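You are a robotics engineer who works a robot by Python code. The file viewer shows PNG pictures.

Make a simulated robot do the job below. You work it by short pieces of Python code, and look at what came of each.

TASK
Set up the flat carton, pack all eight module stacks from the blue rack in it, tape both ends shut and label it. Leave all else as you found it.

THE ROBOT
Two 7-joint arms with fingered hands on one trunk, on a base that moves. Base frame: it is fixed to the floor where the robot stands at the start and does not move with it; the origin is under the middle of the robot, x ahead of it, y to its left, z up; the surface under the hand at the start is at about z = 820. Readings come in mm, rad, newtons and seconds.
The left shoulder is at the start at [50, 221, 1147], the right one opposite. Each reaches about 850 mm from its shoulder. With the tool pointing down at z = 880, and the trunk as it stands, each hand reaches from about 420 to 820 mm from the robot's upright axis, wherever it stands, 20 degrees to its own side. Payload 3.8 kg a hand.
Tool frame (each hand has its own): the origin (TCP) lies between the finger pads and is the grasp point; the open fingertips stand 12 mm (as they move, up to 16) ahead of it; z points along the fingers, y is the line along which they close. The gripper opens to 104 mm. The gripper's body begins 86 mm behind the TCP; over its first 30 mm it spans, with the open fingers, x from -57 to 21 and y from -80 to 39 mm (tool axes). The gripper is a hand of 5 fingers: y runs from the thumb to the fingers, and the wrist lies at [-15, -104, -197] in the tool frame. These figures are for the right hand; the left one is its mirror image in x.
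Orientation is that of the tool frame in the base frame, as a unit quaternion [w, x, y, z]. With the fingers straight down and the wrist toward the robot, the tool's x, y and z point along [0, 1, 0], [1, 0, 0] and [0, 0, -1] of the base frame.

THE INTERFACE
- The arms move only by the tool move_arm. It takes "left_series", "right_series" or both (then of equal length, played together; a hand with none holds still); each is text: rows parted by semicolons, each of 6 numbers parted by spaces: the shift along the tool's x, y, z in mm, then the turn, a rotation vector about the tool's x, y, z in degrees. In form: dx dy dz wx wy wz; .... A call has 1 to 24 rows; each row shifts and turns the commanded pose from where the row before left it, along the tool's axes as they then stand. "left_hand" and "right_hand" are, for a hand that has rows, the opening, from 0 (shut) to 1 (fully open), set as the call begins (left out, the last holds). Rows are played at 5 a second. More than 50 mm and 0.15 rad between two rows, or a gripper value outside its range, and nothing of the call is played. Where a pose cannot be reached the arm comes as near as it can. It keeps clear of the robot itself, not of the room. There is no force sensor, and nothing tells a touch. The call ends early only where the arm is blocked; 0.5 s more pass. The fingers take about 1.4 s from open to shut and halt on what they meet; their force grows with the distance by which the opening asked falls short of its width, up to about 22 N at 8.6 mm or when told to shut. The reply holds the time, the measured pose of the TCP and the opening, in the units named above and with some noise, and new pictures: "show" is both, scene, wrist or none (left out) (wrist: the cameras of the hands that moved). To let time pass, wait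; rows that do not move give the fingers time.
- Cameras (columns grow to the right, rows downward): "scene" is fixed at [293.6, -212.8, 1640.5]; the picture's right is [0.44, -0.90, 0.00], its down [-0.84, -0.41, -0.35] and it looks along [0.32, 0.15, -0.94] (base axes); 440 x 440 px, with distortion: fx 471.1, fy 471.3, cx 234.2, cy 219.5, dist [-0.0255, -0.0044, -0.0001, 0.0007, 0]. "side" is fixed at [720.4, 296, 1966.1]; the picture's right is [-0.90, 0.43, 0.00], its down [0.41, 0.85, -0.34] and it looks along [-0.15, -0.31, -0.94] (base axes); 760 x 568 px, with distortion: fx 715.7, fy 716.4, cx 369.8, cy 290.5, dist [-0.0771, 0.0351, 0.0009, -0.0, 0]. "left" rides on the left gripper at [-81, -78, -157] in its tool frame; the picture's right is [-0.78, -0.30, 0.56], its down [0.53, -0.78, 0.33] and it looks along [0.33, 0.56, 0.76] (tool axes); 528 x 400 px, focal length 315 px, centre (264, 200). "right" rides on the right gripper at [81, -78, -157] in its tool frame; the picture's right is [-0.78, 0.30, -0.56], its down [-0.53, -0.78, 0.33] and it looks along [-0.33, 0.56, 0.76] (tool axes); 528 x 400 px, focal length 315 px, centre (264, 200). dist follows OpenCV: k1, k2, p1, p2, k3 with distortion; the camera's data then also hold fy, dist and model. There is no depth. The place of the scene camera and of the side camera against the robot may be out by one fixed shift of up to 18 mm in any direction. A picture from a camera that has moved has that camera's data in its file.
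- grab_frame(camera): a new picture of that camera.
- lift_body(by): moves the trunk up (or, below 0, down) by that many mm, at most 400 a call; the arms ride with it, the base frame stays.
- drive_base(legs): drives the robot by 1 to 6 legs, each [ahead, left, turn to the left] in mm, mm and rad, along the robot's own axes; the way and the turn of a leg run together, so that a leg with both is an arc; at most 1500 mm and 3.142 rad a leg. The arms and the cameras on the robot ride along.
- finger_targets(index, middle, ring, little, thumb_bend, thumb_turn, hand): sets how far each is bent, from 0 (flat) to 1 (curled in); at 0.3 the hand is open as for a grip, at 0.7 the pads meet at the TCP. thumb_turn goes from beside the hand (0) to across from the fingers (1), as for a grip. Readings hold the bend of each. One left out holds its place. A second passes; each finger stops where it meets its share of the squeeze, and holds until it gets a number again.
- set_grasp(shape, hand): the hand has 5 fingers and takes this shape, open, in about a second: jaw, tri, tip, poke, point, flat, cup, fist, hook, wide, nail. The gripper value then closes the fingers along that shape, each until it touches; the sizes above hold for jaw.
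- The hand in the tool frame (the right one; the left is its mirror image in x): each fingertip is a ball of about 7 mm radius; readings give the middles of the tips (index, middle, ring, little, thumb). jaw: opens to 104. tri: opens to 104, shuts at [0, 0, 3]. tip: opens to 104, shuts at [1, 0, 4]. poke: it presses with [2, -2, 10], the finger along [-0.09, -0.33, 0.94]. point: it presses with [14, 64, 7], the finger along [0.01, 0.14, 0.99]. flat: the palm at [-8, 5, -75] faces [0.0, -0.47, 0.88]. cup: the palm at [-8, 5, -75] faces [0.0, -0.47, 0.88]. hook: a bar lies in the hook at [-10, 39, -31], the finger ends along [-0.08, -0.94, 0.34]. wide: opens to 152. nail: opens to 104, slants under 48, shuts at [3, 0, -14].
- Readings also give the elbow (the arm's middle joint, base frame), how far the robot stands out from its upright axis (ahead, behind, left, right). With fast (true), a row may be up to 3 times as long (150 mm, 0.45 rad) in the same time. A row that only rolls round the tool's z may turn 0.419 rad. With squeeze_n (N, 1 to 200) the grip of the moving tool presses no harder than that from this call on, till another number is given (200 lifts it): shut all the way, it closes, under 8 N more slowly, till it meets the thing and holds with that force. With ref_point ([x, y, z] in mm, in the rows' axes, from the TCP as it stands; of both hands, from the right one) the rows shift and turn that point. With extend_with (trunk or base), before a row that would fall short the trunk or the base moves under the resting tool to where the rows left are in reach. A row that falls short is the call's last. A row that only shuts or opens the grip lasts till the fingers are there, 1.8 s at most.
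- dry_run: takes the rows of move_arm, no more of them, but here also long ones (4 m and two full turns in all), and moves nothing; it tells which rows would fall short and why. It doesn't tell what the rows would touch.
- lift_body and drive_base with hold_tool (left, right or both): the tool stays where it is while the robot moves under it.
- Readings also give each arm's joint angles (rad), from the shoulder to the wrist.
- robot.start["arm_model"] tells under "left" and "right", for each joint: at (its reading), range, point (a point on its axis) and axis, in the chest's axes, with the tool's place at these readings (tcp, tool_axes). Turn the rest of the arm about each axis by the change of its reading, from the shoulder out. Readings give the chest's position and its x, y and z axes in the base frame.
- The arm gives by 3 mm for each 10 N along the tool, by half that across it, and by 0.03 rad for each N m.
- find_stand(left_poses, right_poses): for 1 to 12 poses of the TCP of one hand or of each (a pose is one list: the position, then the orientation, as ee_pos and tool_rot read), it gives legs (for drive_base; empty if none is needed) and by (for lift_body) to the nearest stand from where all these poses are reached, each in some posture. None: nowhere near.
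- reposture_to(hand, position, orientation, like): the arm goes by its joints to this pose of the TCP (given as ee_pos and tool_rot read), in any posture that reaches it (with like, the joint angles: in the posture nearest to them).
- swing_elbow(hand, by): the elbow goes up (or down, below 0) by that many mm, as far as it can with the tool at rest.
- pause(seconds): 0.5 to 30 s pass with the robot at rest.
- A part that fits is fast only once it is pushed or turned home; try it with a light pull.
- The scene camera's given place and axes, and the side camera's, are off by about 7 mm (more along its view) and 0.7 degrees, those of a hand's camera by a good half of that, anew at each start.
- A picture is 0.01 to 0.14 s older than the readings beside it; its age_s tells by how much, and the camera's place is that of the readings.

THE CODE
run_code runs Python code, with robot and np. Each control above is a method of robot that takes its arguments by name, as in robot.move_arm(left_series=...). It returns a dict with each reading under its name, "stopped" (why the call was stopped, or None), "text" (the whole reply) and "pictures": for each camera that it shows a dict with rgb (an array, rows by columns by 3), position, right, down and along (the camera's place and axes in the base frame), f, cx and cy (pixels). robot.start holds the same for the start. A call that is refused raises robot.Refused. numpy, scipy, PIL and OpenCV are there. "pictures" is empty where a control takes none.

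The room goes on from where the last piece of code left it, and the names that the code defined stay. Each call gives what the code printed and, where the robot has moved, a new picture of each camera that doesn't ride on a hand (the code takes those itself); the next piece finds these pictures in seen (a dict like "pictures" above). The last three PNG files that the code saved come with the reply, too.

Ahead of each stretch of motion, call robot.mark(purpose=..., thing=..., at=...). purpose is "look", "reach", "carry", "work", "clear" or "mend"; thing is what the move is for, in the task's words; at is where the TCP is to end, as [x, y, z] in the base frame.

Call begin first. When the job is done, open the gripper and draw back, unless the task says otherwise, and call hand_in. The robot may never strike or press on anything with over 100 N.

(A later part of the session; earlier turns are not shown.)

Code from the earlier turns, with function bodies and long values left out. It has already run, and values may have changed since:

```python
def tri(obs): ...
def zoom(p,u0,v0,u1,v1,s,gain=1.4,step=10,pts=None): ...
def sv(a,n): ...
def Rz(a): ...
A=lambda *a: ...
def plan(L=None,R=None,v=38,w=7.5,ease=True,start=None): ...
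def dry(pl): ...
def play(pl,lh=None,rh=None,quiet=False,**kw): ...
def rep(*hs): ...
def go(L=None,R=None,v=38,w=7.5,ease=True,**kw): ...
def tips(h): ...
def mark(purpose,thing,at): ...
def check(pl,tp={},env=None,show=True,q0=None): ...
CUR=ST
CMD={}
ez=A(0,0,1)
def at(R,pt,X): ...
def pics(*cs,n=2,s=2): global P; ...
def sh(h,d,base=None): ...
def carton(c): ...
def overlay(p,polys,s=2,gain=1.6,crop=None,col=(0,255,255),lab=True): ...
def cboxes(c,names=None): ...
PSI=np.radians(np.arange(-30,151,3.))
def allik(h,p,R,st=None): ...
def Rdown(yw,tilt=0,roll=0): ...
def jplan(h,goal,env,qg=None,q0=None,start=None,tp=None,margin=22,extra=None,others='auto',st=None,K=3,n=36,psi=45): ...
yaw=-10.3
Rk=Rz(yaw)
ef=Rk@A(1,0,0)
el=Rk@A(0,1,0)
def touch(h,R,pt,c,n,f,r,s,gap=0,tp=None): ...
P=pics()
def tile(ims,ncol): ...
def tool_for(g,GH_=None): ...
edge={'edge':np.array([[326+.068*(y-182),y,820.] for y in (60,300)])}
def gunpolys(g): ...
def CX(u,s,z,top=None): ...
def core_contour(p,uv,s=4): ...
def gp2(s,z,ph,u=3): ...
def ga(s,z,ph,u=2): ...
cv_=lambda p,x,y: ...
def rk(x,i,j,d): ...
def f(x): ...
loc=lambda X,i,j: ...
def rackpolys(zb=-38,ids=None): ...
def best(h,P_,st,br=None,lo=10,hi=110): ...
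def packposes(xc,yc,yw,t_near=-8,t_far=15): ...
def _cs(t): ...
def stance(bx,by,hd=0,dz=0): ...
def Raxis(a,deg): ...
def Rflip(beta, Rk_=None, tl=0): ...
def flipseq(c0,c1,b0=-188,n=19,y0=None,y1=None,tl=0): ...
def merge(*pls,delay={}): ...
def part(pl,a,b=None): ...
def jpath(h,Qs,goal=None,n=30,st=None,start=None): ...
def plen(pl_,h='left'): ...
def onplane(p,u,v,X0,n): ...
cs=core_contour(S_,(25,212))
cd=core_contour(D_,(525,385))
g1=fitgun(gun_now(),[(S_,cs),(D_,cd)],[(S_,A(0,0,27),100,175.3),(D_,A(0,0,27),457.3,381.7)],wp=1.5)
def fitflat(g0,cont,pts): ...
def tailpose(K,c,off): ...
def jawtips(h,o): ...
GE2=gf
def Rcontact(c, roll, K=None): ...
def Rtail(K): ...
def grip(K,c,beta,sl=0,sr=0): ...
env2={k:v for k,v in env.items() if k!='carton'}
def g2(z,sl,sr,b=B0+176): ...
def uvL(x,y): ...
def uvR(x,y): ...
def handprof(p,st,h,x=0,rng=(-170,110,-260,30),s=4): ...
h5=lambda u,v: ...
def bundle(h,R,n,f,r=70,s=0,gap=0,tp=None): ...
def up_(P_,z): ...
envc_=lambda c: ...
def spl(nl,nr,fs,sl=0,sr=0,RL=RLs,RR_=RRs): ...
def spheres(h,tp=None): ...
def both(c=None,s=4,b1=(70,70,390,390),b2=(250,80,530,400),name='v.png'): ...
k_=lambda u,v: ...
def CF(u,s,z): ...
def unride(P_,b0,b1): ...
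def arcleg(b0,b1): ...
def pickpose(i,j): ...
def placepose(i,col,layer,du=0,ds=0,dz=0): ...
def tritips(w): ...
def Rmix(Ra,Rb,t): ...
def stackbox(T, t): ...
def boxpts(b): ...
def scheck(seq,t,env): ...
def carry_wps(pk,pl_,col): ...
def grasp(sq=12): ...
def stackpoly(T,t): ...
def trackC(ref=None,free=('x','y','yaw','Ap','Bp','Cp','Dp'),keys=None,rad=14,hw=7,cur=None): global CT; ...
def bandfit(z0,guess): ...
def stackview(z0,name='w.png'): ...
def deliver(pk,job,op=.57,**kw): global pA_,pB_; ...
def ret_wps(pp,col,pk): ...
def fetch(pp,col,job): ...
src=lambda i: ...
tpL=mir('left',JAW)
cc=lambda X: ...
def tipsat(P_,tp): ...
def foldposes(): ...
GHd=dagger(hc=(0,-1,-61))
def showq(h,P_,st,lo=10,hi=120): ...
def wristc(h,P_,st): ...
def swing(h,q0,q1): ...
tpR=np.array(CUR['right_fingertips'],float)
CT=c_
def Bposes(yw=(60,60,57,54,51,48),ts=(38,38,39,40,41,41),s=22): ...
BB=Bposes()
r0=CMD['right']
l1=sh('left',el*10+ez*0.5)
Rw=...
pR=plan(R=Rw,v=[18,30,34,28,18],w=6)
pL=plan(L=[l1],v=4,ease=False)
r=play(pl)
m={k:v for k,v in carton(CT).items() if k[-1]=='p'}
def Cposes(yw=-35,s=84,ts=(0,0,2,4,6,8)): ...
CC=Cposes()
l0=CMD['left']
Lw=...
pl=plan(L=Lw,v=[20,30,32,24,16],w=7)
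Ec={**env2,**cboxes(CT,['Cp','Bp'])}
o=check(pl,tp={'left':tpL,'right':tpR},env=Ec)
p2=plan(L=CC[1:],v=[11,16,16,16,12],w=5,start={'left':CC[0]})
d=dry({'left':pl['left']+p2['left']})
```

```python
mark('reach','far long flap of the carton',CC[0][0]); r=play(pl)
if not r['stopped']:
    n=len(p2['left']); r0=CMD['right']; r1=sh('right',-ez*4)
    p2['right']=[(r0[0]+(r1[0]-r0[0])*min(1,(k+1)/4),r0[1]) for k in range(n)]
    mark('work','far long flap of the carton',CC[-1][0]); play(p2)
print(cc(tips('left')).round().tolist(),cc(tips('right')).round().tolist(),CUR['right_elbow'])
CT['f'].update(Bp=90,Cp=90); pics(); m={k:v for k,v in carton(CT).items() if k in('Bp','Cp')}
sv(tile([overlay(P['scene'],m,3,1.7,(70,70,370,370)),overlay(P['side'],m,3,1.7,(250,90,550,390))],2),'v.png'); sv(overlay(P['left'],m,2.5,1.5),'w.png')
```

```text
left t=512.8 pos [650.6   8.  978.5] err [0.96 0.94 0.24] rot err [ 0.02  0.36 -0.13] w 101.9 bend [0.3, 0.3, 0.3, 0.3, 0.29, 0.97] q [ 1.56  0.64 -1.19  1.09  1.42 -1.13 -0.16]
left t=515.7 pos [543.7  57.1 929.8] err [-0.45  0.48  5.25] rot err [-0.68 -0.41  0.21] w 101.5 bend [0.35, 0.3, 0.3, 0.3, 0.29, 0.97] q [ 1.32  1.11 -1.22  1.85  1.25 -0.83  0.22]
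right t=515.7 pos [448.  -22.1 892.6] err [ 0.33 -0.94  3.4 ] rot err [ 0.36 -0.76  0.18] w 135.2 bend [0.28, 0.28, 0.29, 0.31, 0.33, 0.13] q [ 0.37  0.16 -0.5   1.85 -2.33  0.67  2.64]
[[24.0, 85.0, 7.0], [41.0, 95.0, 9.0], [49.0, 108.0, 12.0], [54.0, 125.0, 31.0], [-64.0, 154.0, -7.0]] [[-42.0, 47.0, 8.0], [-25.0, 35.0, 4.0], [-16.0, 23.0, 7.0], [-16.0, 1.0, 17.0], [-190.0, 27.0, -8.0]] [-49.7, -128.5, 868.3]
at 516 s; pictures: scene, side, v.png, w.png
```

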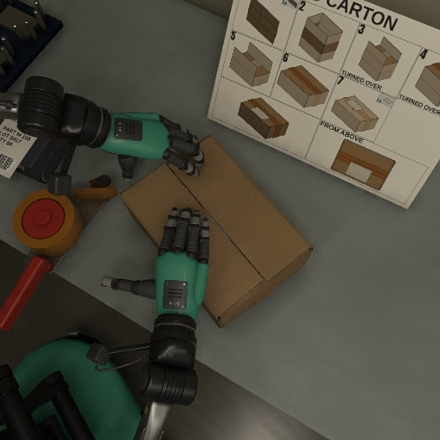

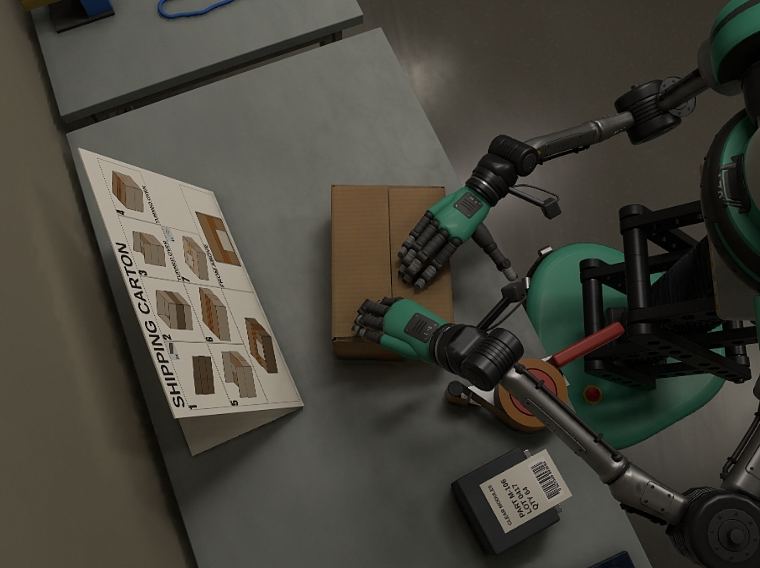

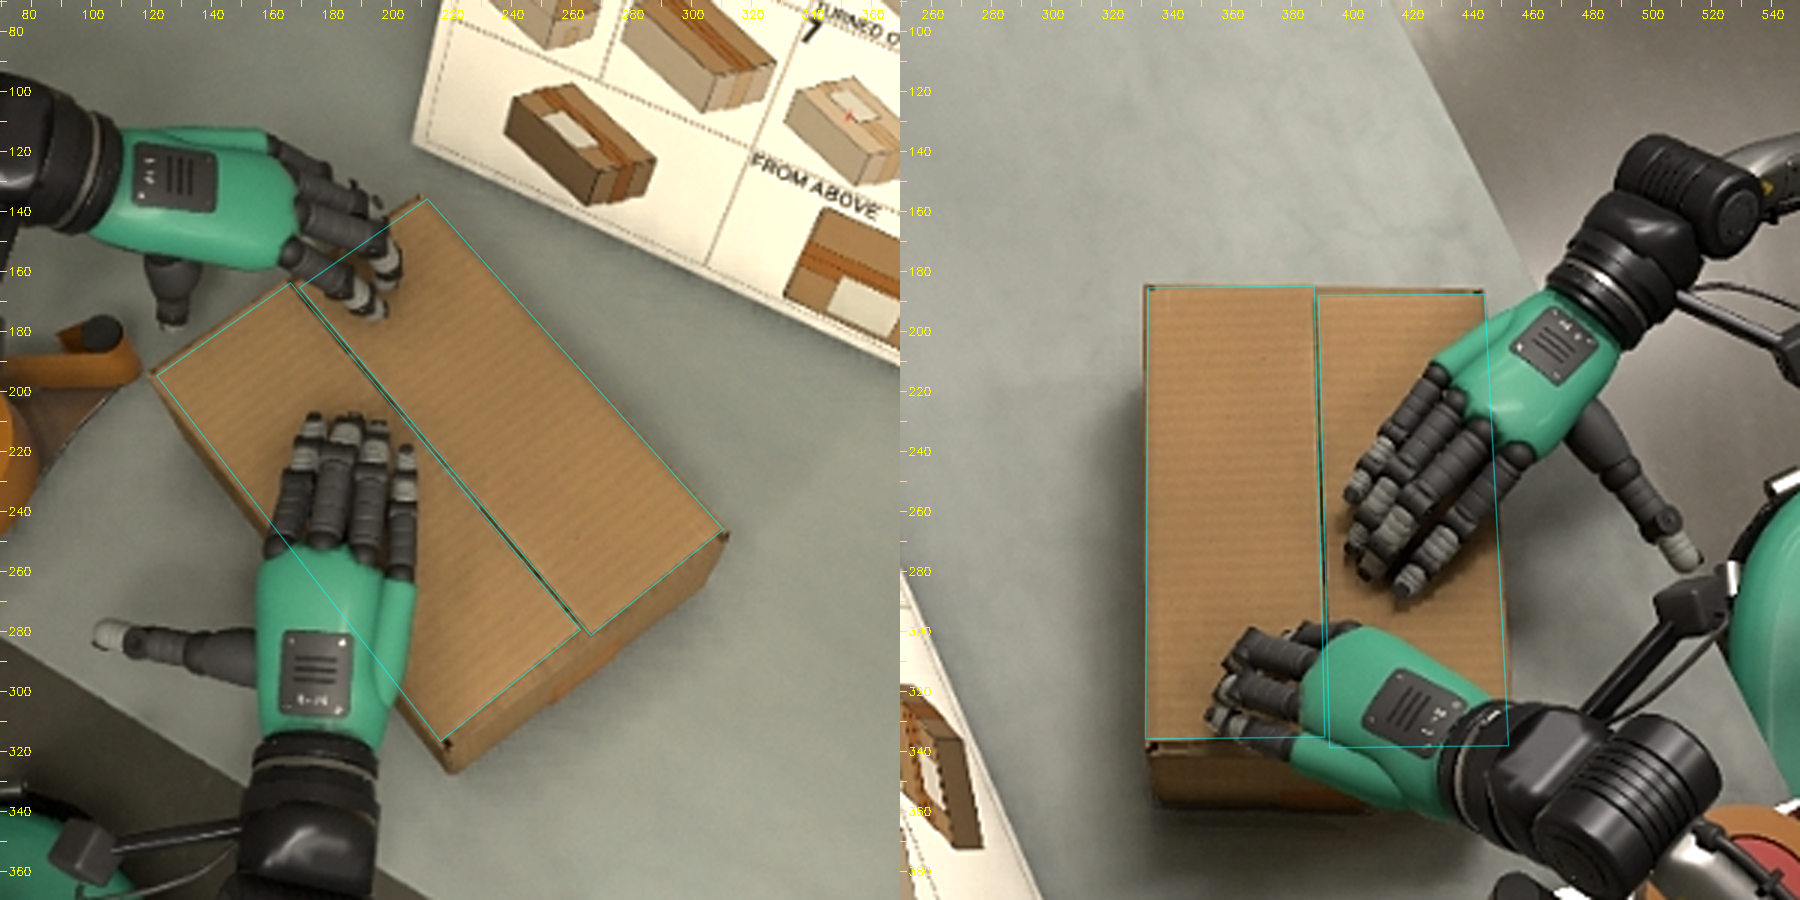

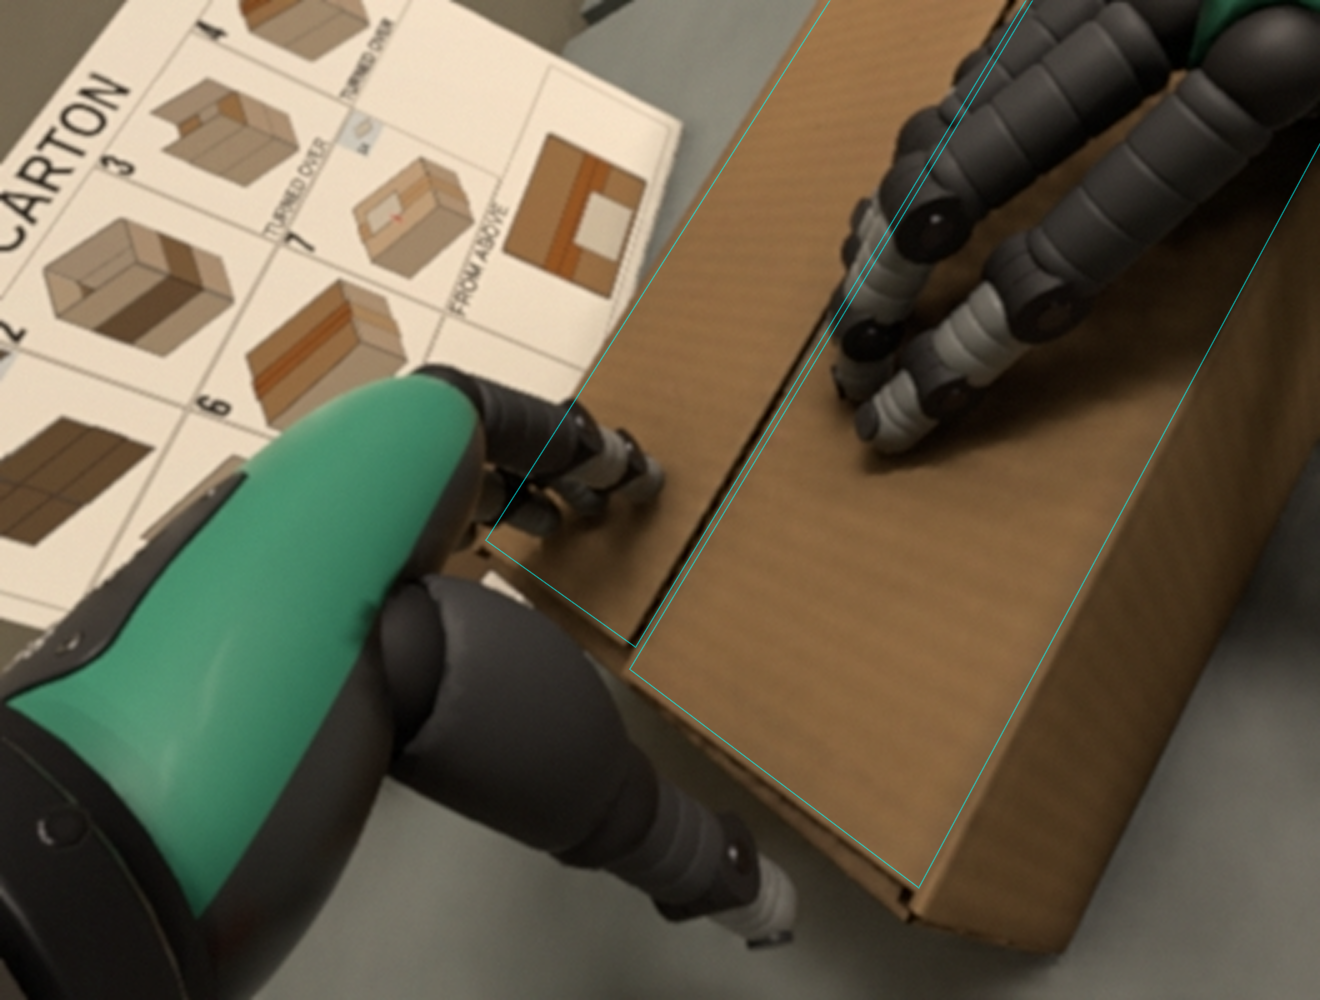

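```python
r0=CMD['right']; l0=CMD['left']
Rw=[(r0[0]+ef*6+ez*2,r0[1]),(r0[0]+ef*20+ez*2.5,r0[1]),(r0[0]+ef*25.5-ez*1,r0[1])]
Lw=[(l0[0]-ez*2.5,l0[1])]*3
mark('work','long flaps of the carton',Rw[-1][0]); go(Lw,Rw,v=7)
print(cc(tips('left')).round().tolist(),cc(tips('right')).round(1).tolist())
pics(); sv(overlay(P['left'],{},2.5,1.5),'w.png')
PICK=tool_for(GE2,GHd); PREP=(PICK[0]-PICK[1][:,2]*80+A(-6,0,0),PICK[1])
showq('left',PICK,CUR); showq('left',PREP,CUR)
Q,M,El=allik('left',*PICK); print(np.c_[np.degrees(PSI),M[:,0],M[:,1],El][30::3].round(2))
```

```text
left t=517.3 pos [543.5  55.1 925.9] err [-0.65 -1.52  3.85] rot err [-0.65 -0.54 -0.01] w 101.0 bend [0.36, 0.3, 0.3, 0.3, 0.29, 0.97] q [ 1.32  1.1  -1.22  1.84  1.25 -0.83  0.21]
right t=517.3 pos [469.  -33.2 890. ] err [-1.75 -1.18  1.8 ] rot err [ 0.33 -0.69  0.01] w 135.2 bend [0.27, 0.26, 0.28, 0.31, 0.33, 0.13] q [ 0.44  0.14 -0.5   1.75 -2.28  0.66  2.59]
[[24.0, 84.0, 3.0], [41.0, 93.0, 5.0], [49.0, 106.0, 8.0], [54.0, 123.0, 28.0], [-63.0, 152.0, -11.0]] [[-18.8, 45.9, 4.9], [-3.9, 37.7, 7.6], [6.3, 22.0, 5.5], [8.1, -0.4, 14.8], [-166.7, 26.5, -10.9]]
    br0 m0.20 psi 96 [1.39, 0.91, -1.78, 2.31, 1.26, -1.78, 0.35] | br1 m0.20 psi 96 [1.39, 0.91, -1.78, 2.31, -1.89, 1.78, -2.79]
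    br0 m0.33 psi111 [1.72, 0.61, -1.93, 2.19, 1.56, -1.67, 0.46] | br1 m0.33 psi111 [1.72, 0.61, -1.93, 2.19, -1.58, 1.67, -2.68]
[[  60.     -0.24   -0.24  272.78  444.09  942.12]
 [  69.     -0.14   -0.14  301.96  446.15  972.65]
 [  78.     -0.02   -0.02  327.67  443.38 1006.11]
 [  87.      0.1     0.1   349.27  435.84 1041.67]
 [  96.      0.2     0.2   366.24  423.71 1078.45]
 [ 105.      0.2     0.2   378.15  407.29 1115.55]
 [ 114.      0.2     0.2   384.71  387.   1152.06]
 [ 123.      0.2     0.2   385.76  363.32 1187.08]
 [ 132.      0.1     0.1   381.28  336.85 1219.74]
 [ 141.      0.      0.    371.37  308.22 1249.25]
 [ 150.     -0.08   -0.08  356.28  278.16 1274.86]]
at 517 s; pictures: scene, side, w.png
```

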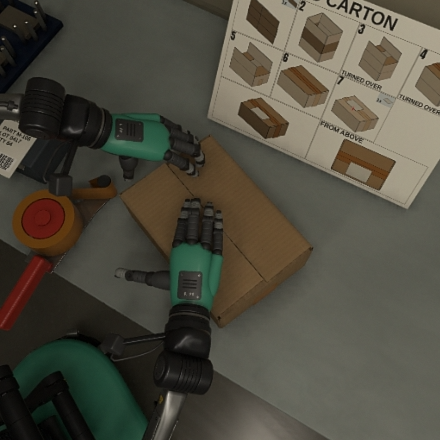

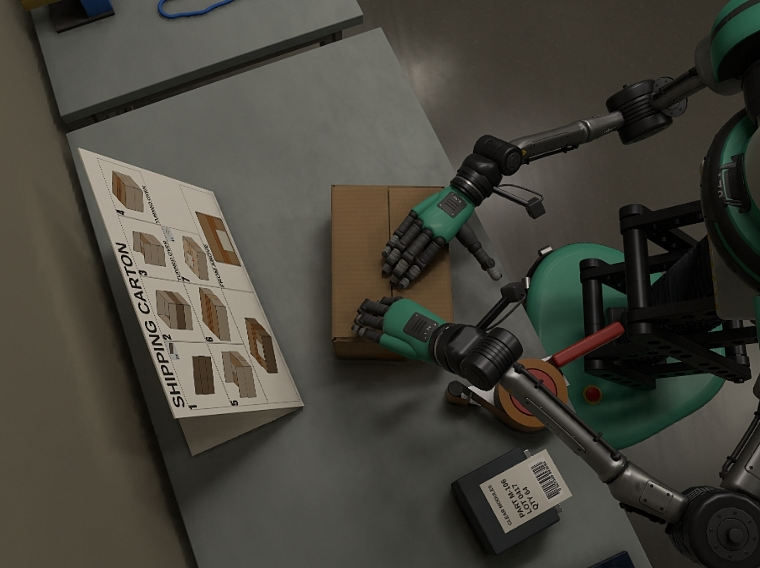

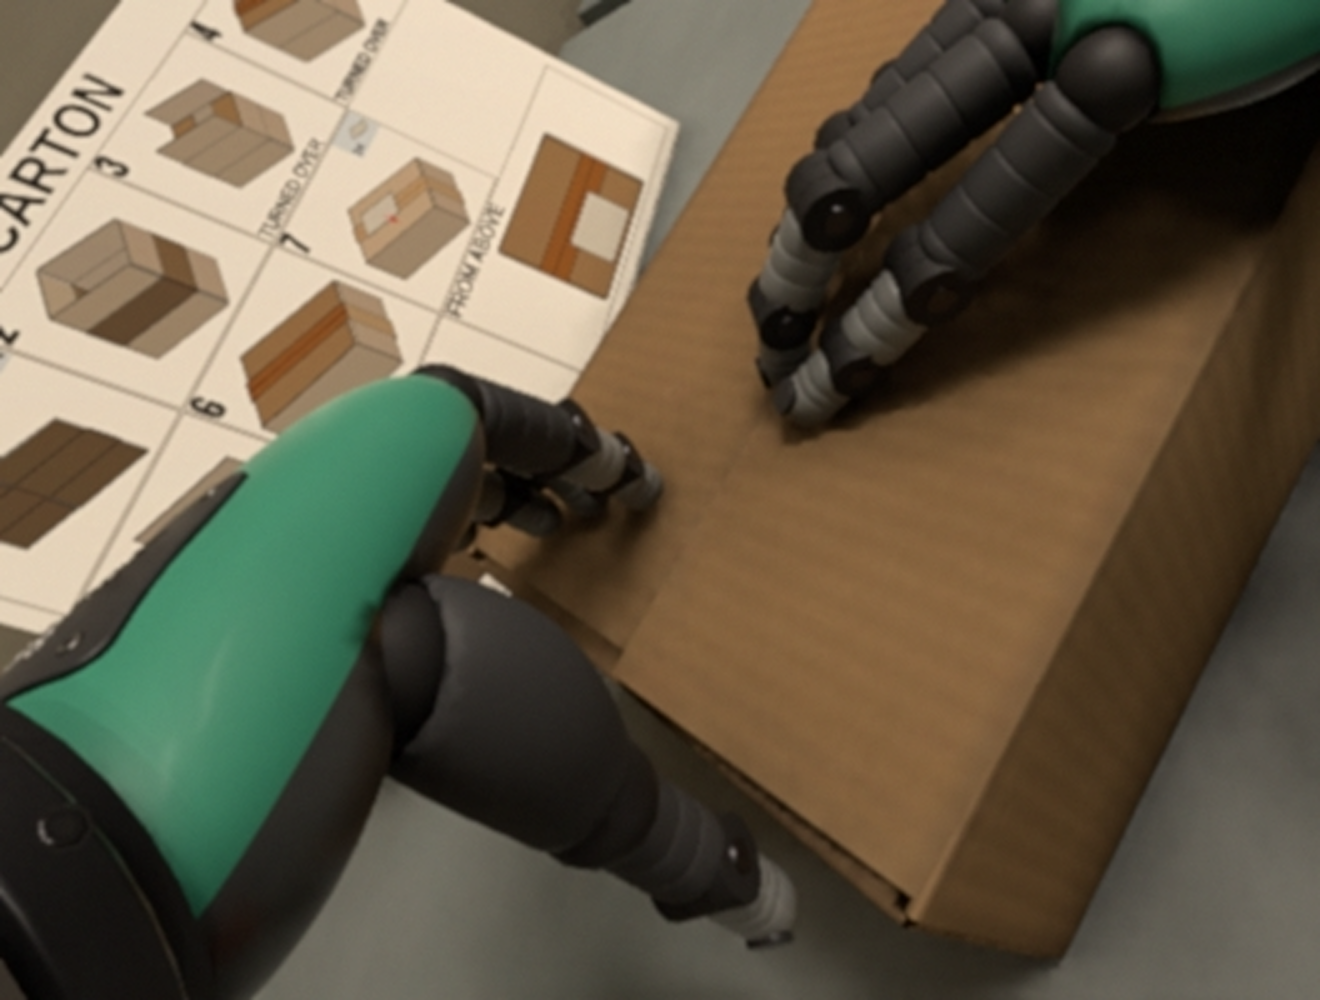

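```python
BOXC=lambda top=None:(CF(0,0,52),Rk,A(91.5,131.5,52))
bx,by,bh=CUR['robot x, y, heading']; Rb=Rz(np.degrees(bh))
CHEST=(A(bx,by,1165)+Rb@A(10,0,0),Rb,A(118,150,285))
envb={**env2,'carton':BOXC(),'chest':CHEST}
l0=CMD['left']; UP=(l0[0]+ez*42+el*8,l0[1]); qU=check(plan([UP]),env=envb,tp={'left':tpL})['left'][-1]
Q,M,El=allik('left',*PREP); qg=Q[np.abs(PSI-np.radians(102)).argmin(),0]
wp=jplan('left',PREP,envb,qg=qg,start=UP,q0=qU,tp=tpL,margin=24)
pl=plan([UP]+wp,v=[22]+[40]*len(wp),w=8); qs=check(pl,dict(left=tpL),envb); print([w[0].round().tolist() for w in wp])
print(dry({'left':pl['left']+plan([PICK],v=18,start={'left':PREP})['left']}))
_=check(plan([PICK],v=18,start={'left':PREP}),dict(left=tpL),envb,q0={'left':qg})
```

```text
left 2 rows, ik err 0.0 q [ 1.38  1.12 -1.19  1.84  1.33 -0.91  0.18] {'carton': (16, 'tip', 0)}
hand-hand 44 at row 0
jplan left len 371 mm 84 deg clear short by 0 min 23 qg [ 1.55  0.65 -1.77  2.19  1.48 -1.8   0.46]
left 13 rows, ik err 0.0 q [ 1.57  0.65 -1.8   2.19  1.49 -1.78  0.46] {'table': (22, 'tip', 11), 'ghandle': (30, 'tip', 11), 'groll': (25, 'tip', 9), 'gplate': (41, 'tip', 10), 'carton': (8, 'tip', 0)}
hand-hand 37 at row 12
[[500.0, 92.0, 969.0], [452.0, 120.0, 973.0], [402.0, 144.0, 967.0], [352.0, 160.0, 950.0], [306.0, 171.0, 924.0], [267.0, 176.0, 892.0], [247.0, 175.0, 854.0]]
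every row is in reach
left 6 rows, ik err 0.2 q [ 1.42  0.91 -1.81  2.31  1.26 -1.77  0.36] {'table': (14, 'finger', 5), 'ghandle': (2, 'palm', 5), 'groll': (25, 'palm', 5), 'gplate': (14, 'finger', 5)}
hand-hand 40 at row 0
at 517 s; pictures: scene, side
```

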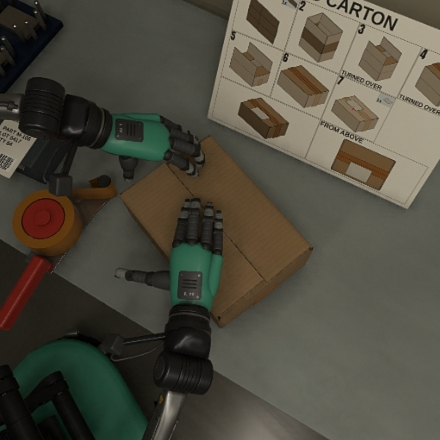

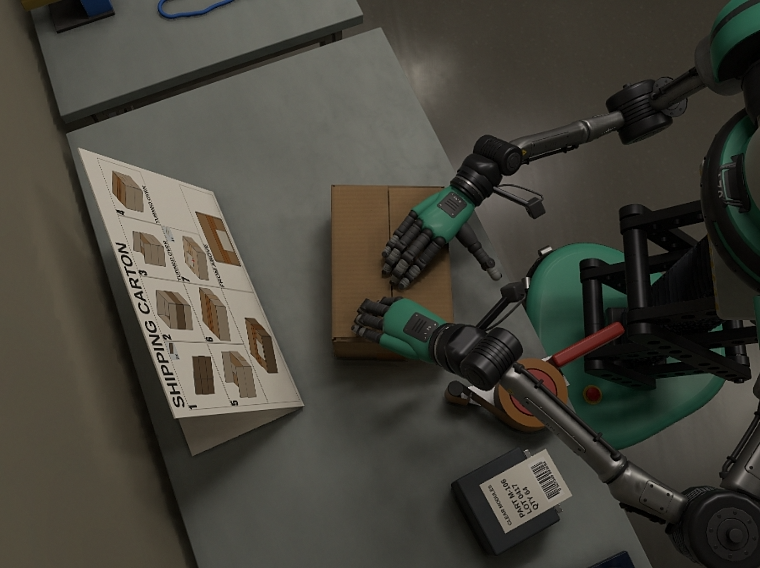

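```python
r0=CMD['right']; r1=(r0[0]+ef*3.5-ez*3.5,r0[1]); n=len(pl['left'])
pl={'left':[CMD['left']]+pl['left'],'right':[(r0[0]+(r1[0]-r0[0])*min(1,(k+1)/2),r0[1]) for k in range(n+1)]}
mark('reach','tape gun',PICK[0]); play(pl)
print(cc(tips('right')).round(1).tolist(),CUR['left_elbow'])
pics(); gp=gunpolys(GE2)
sv(overlay(P['left'],{**gp,**edge},3,1.8),'w.png')
sv(tile([overlay(P['scene'],gp,4,1.7,(0,130,220,350)),overlay(P['side'],gp,4,1.7,(430,250,650,470))],2),'v.png')
```

```text
left t=521.5 pos [246.6 174.8 854.4] err [-0.31 -0.51  0.86] rot err [-0.25 -0.21 -0.2 ] w 103.8 bend [0.3, 0.3, 0.3, 0.3, 0.29, 0.97] q [ 1.58  0.64 -1.78  2.19  1.5  -1.78  0.47]
right t=521.5 pos [474.9 -33.2 891.7] err [0.99 0.31 7.  ] rot err [ 0.3  -1.19 -0.14] w 134.0 bend [0.28, 0.28, 0.28, 0.31, 0.33, 0.13] q [ 0.45  0.13 -0.5   1.75 -2.29  0.66  2.59]
[[-13.1, 48.2, 4.1], [-0.7, 38.6, 5.3], [12.7, 24.7, 6.7], [13.0, 0.5, 17.0], [-161.5, 29.3, -10.1]] [390.8, 342.9, 1104.2]
at 521 s; pictures: scene, side, w.png, v.png
```

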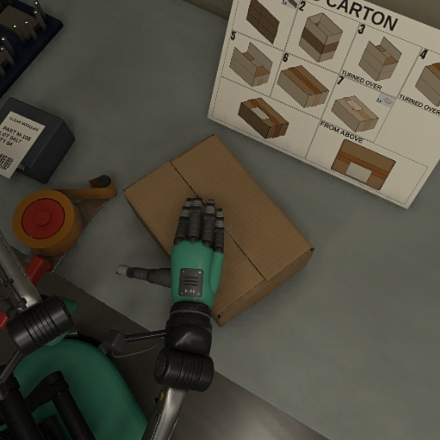

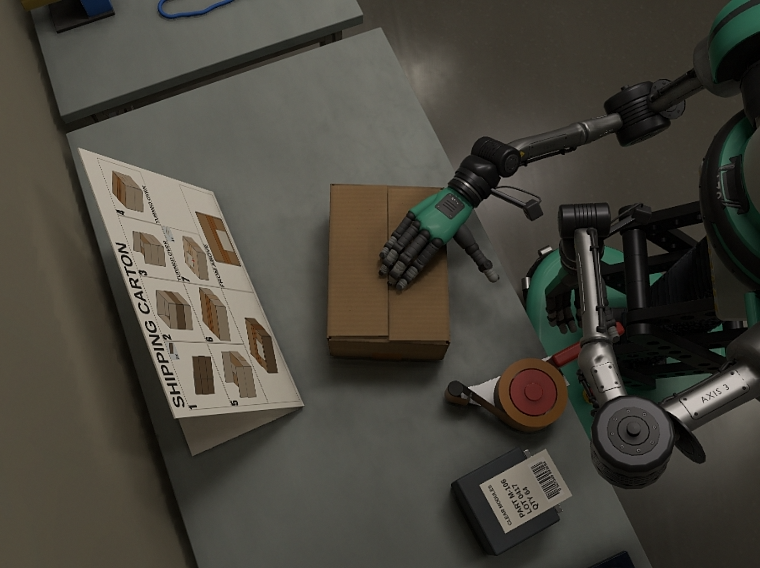

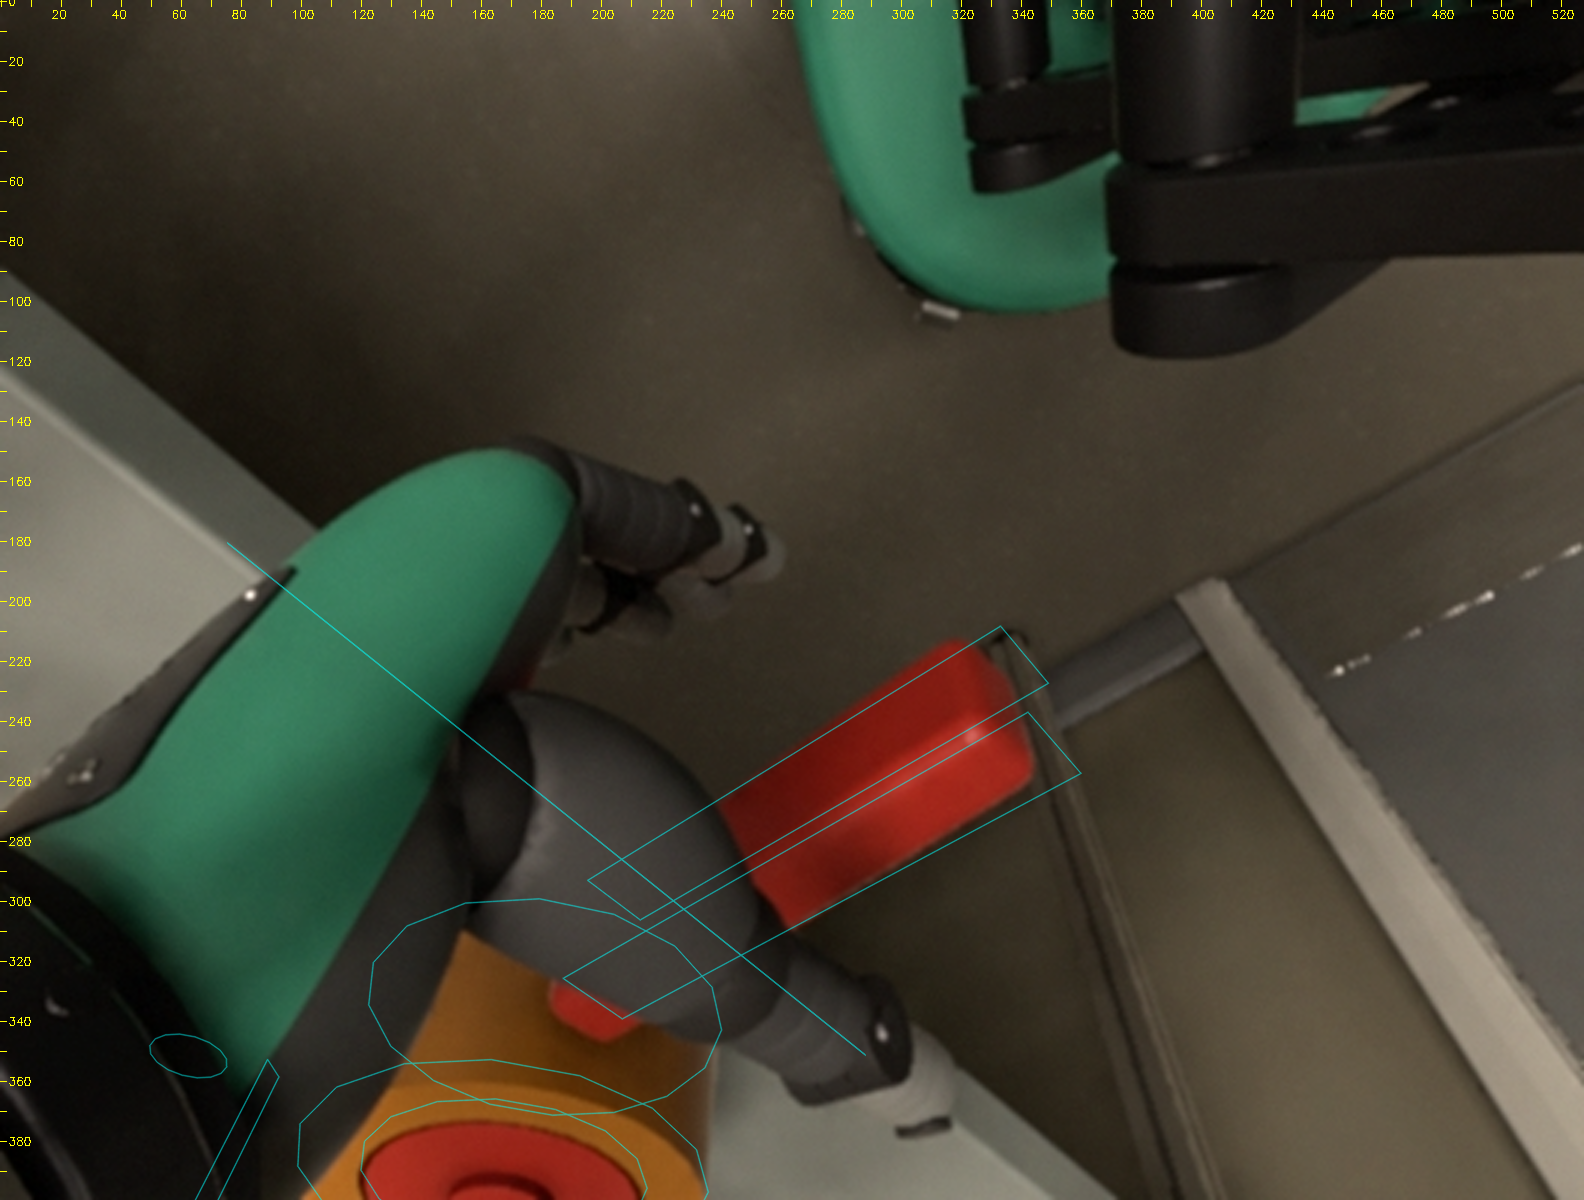

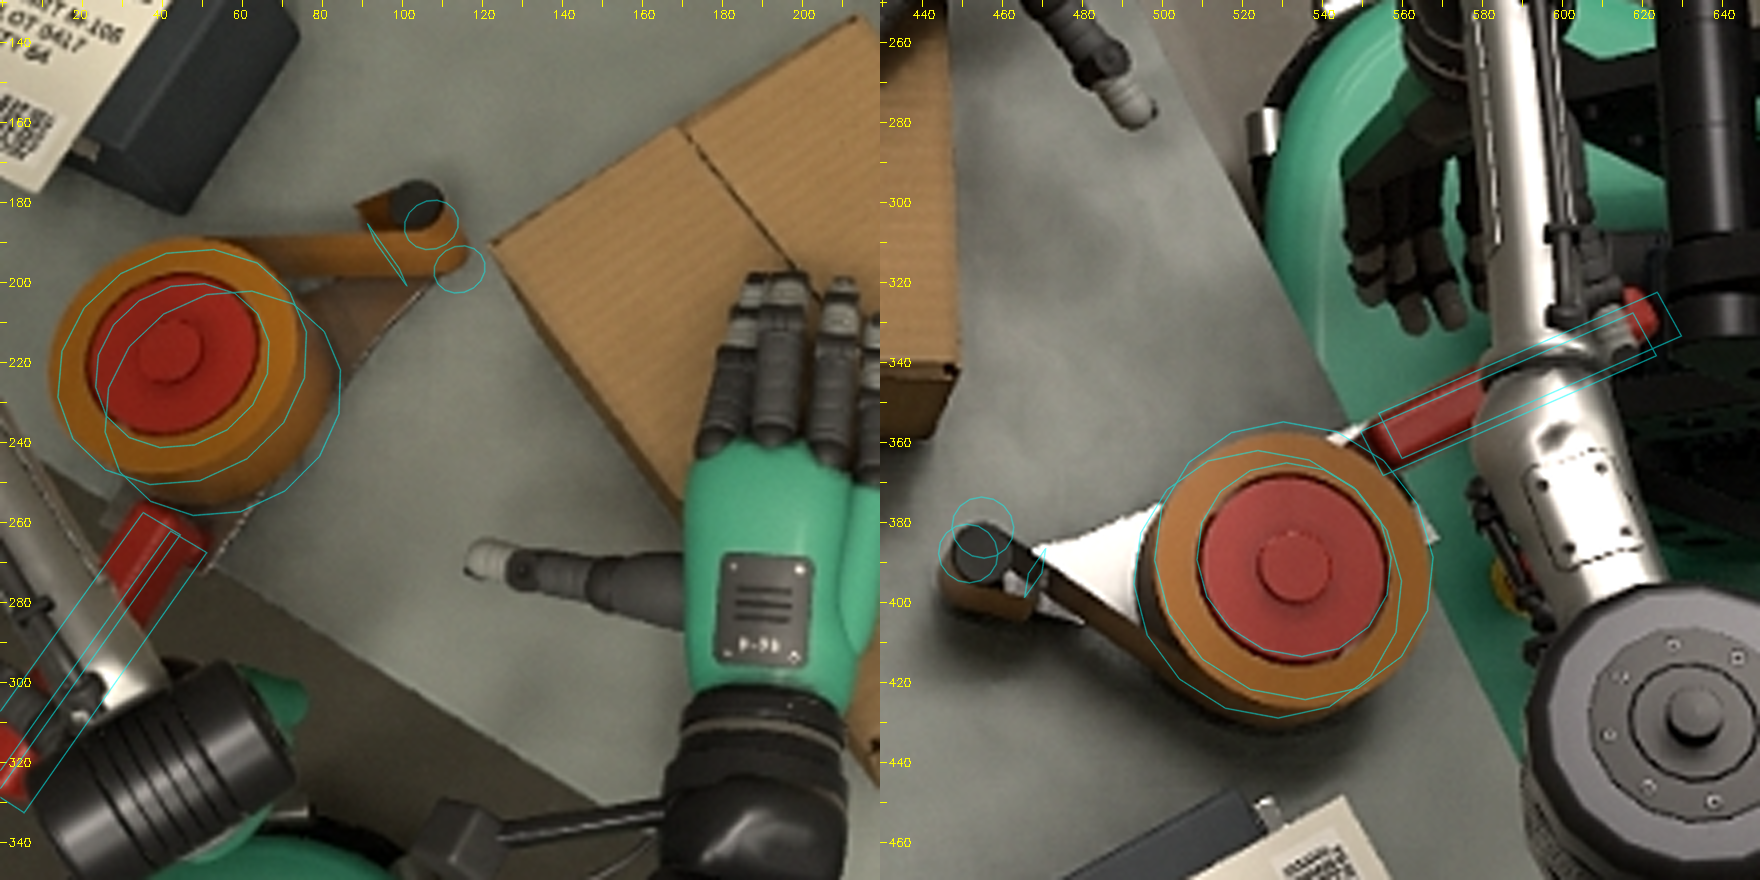

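```python
pics(n=4); S_,D_,L_=P['scene'],P['side'],P['left']
sv(tile([zoom(S_,100,120,330,340,5,1.8),zoom(D_,310,170,470,370,5.5,1.8)],2),'v.png')
```

```text
at 521 s; pictures: none, as the robot has not moved
```

View /workdir/runs/start0/v.png

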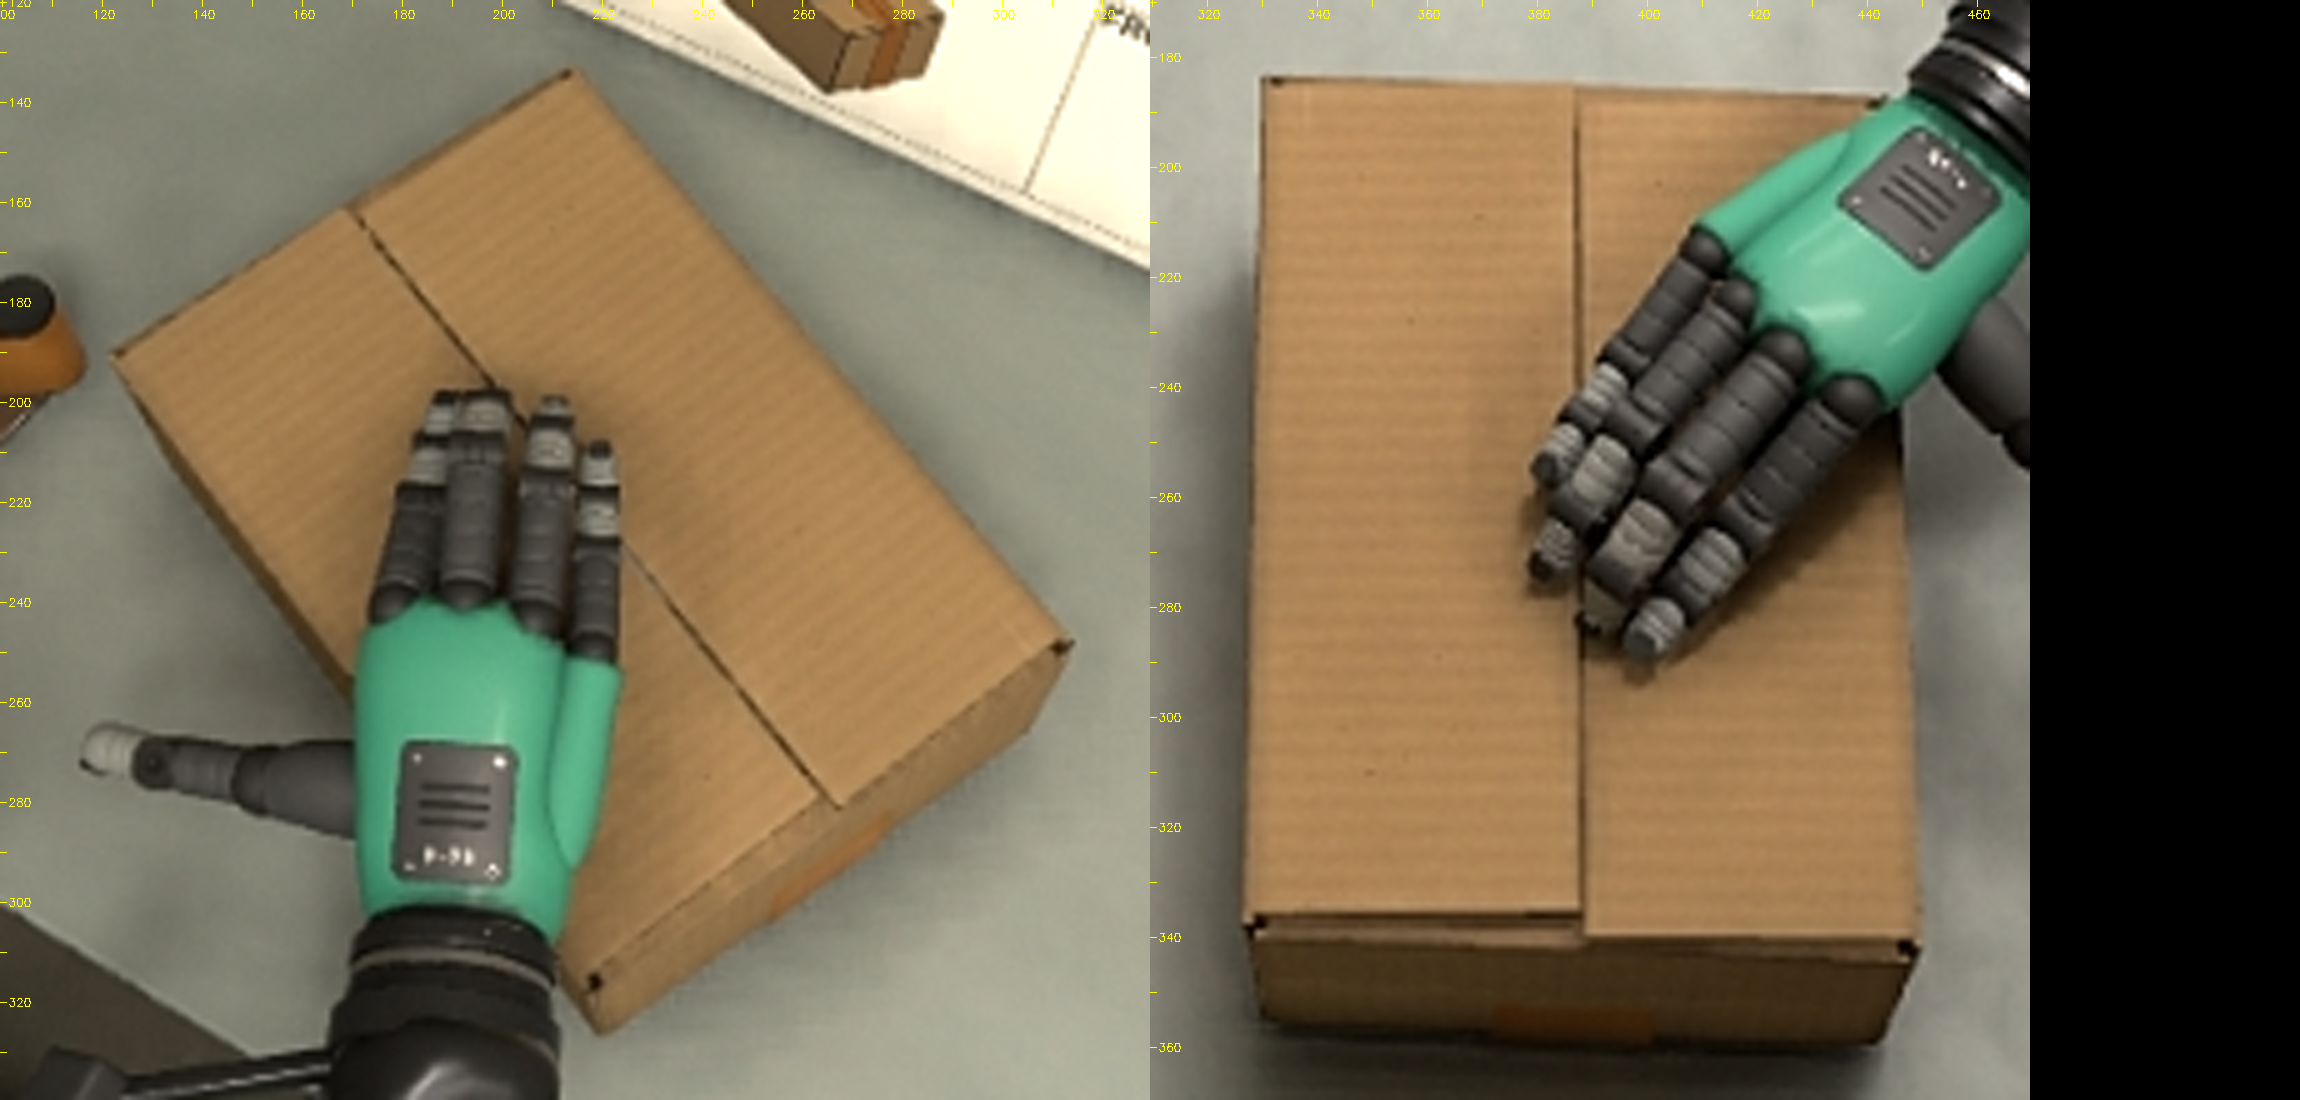

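```python
dots={'nl':((122.7,189.5),(446.7,341.3)),'fl':((212.5,134),(329,337)),'fr':((311,248.7),(332.5,184)),'nr':((218,315.5),(441,188))}
X={}
for k,(a,b) in dots.items():
    t=tri((S_,*a),(D_,*b)) if True else None
    X[k]=np.array(t[0] if isinstance(t,tuple) else t); print(k,cc(X[k]).round(1),t[1] if isinstance(t,tuple) else '')
for a,b in (((168.5,160.5),(388.3,339.5)),((267,280.5),(386.7,185))):
    t=tri((S_,*a),(D_,*b)); print('flap tip',cc(np.array(t[0] if isinstance(t,tuple) else t)).round(1))
cs=core_contour(S_,(30,222)); cd=core_contour(D_,(520,391))
g1=fitflat(GE2,[(S_,cs),(D_,cd)],[(S_,A(0,0,27),103.7,180.3),(D_,A(0,0,27),454.5,387)])
print(g1[0],np.degrees(np.arctan2(g1[1][1,0],g1[1][0,0])))
gp=gunpolys(g1); sv(overlay(L_,{**gp,**edge},3,1.8),'w.png')
sv(tile([overlay(S_,gp,4,1.7,(0,130,220,350)),overlay(D_,gp,4,1.7,(430,250,650,470))],2),'v.png')
```

```text
Traceback (most recent call last):
  File "code264", line 4, in <module>
    t=tri((S_,*a),(D_,*b)) if True else None
      ~~~^^^^^^^^^^^^^^^^^
TypeError: tri() takes 1 positional argument but 2 were given
at 521 s; pictures: none, as the robot has not moved
```

```python
def T3(*ob):
    t=tri(list(ob)); return np.array(t[0] if isinstance(t,tuple) else t)
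X={}
for k,(a,b) in dots.items():
    X[k]=T3((S_,*a),(D_,*b)); print(k,cc(X[k]).round(1))
for a,b in (((168.5,160.5),(388.3,339.5)),((267,280.5),(386.7,185))):
    print('flap tip',cc(T3((S_,*a),(D_,*b))).round(1))
cs=core_contour(S_,(30,222)); cd=core_contour(D_,(520,391))
g1=fitflat(GE2,[(S_,cs),(D_,cd)],[(S_,A(0,0,27),103.7,180.3),(D_,A(0,0,27),454.5,387)])
print(g1[0],np.degrees(np.arctan2(g1[1][1,0],g1[1][0,0])))
gp=gunpolys(g1); sv(overlay(L_,{**gp,**edge},3,1.8),'w.png')
sv(tile([overlay(S_,gp,4,1.7,(0,130,220,350)),overlay(D_,gp,4,1.7,(430,250,650,470))],2),'v.png')
```

```text
nl [[-83.6 135.   -1.9]]
fl [[ 94.3 125.7  -3.3]]
fr [[  90.1 -133.1   -6.1]]
nr [[ -87.1 -124.1   -6.1]]
flap tip [[  5.2 131.   -1.7]]
flap tip [[   2.5 -129.1   -3.1]]
gun fit cost 8.62 roller [501.3 160.  849.9] turn (gun axes) [-0.1  0.   2.5]
[501.31 160.04 849.9 ] -0.4790318560502418
at 521 s; pictures: w.png, v.png
```

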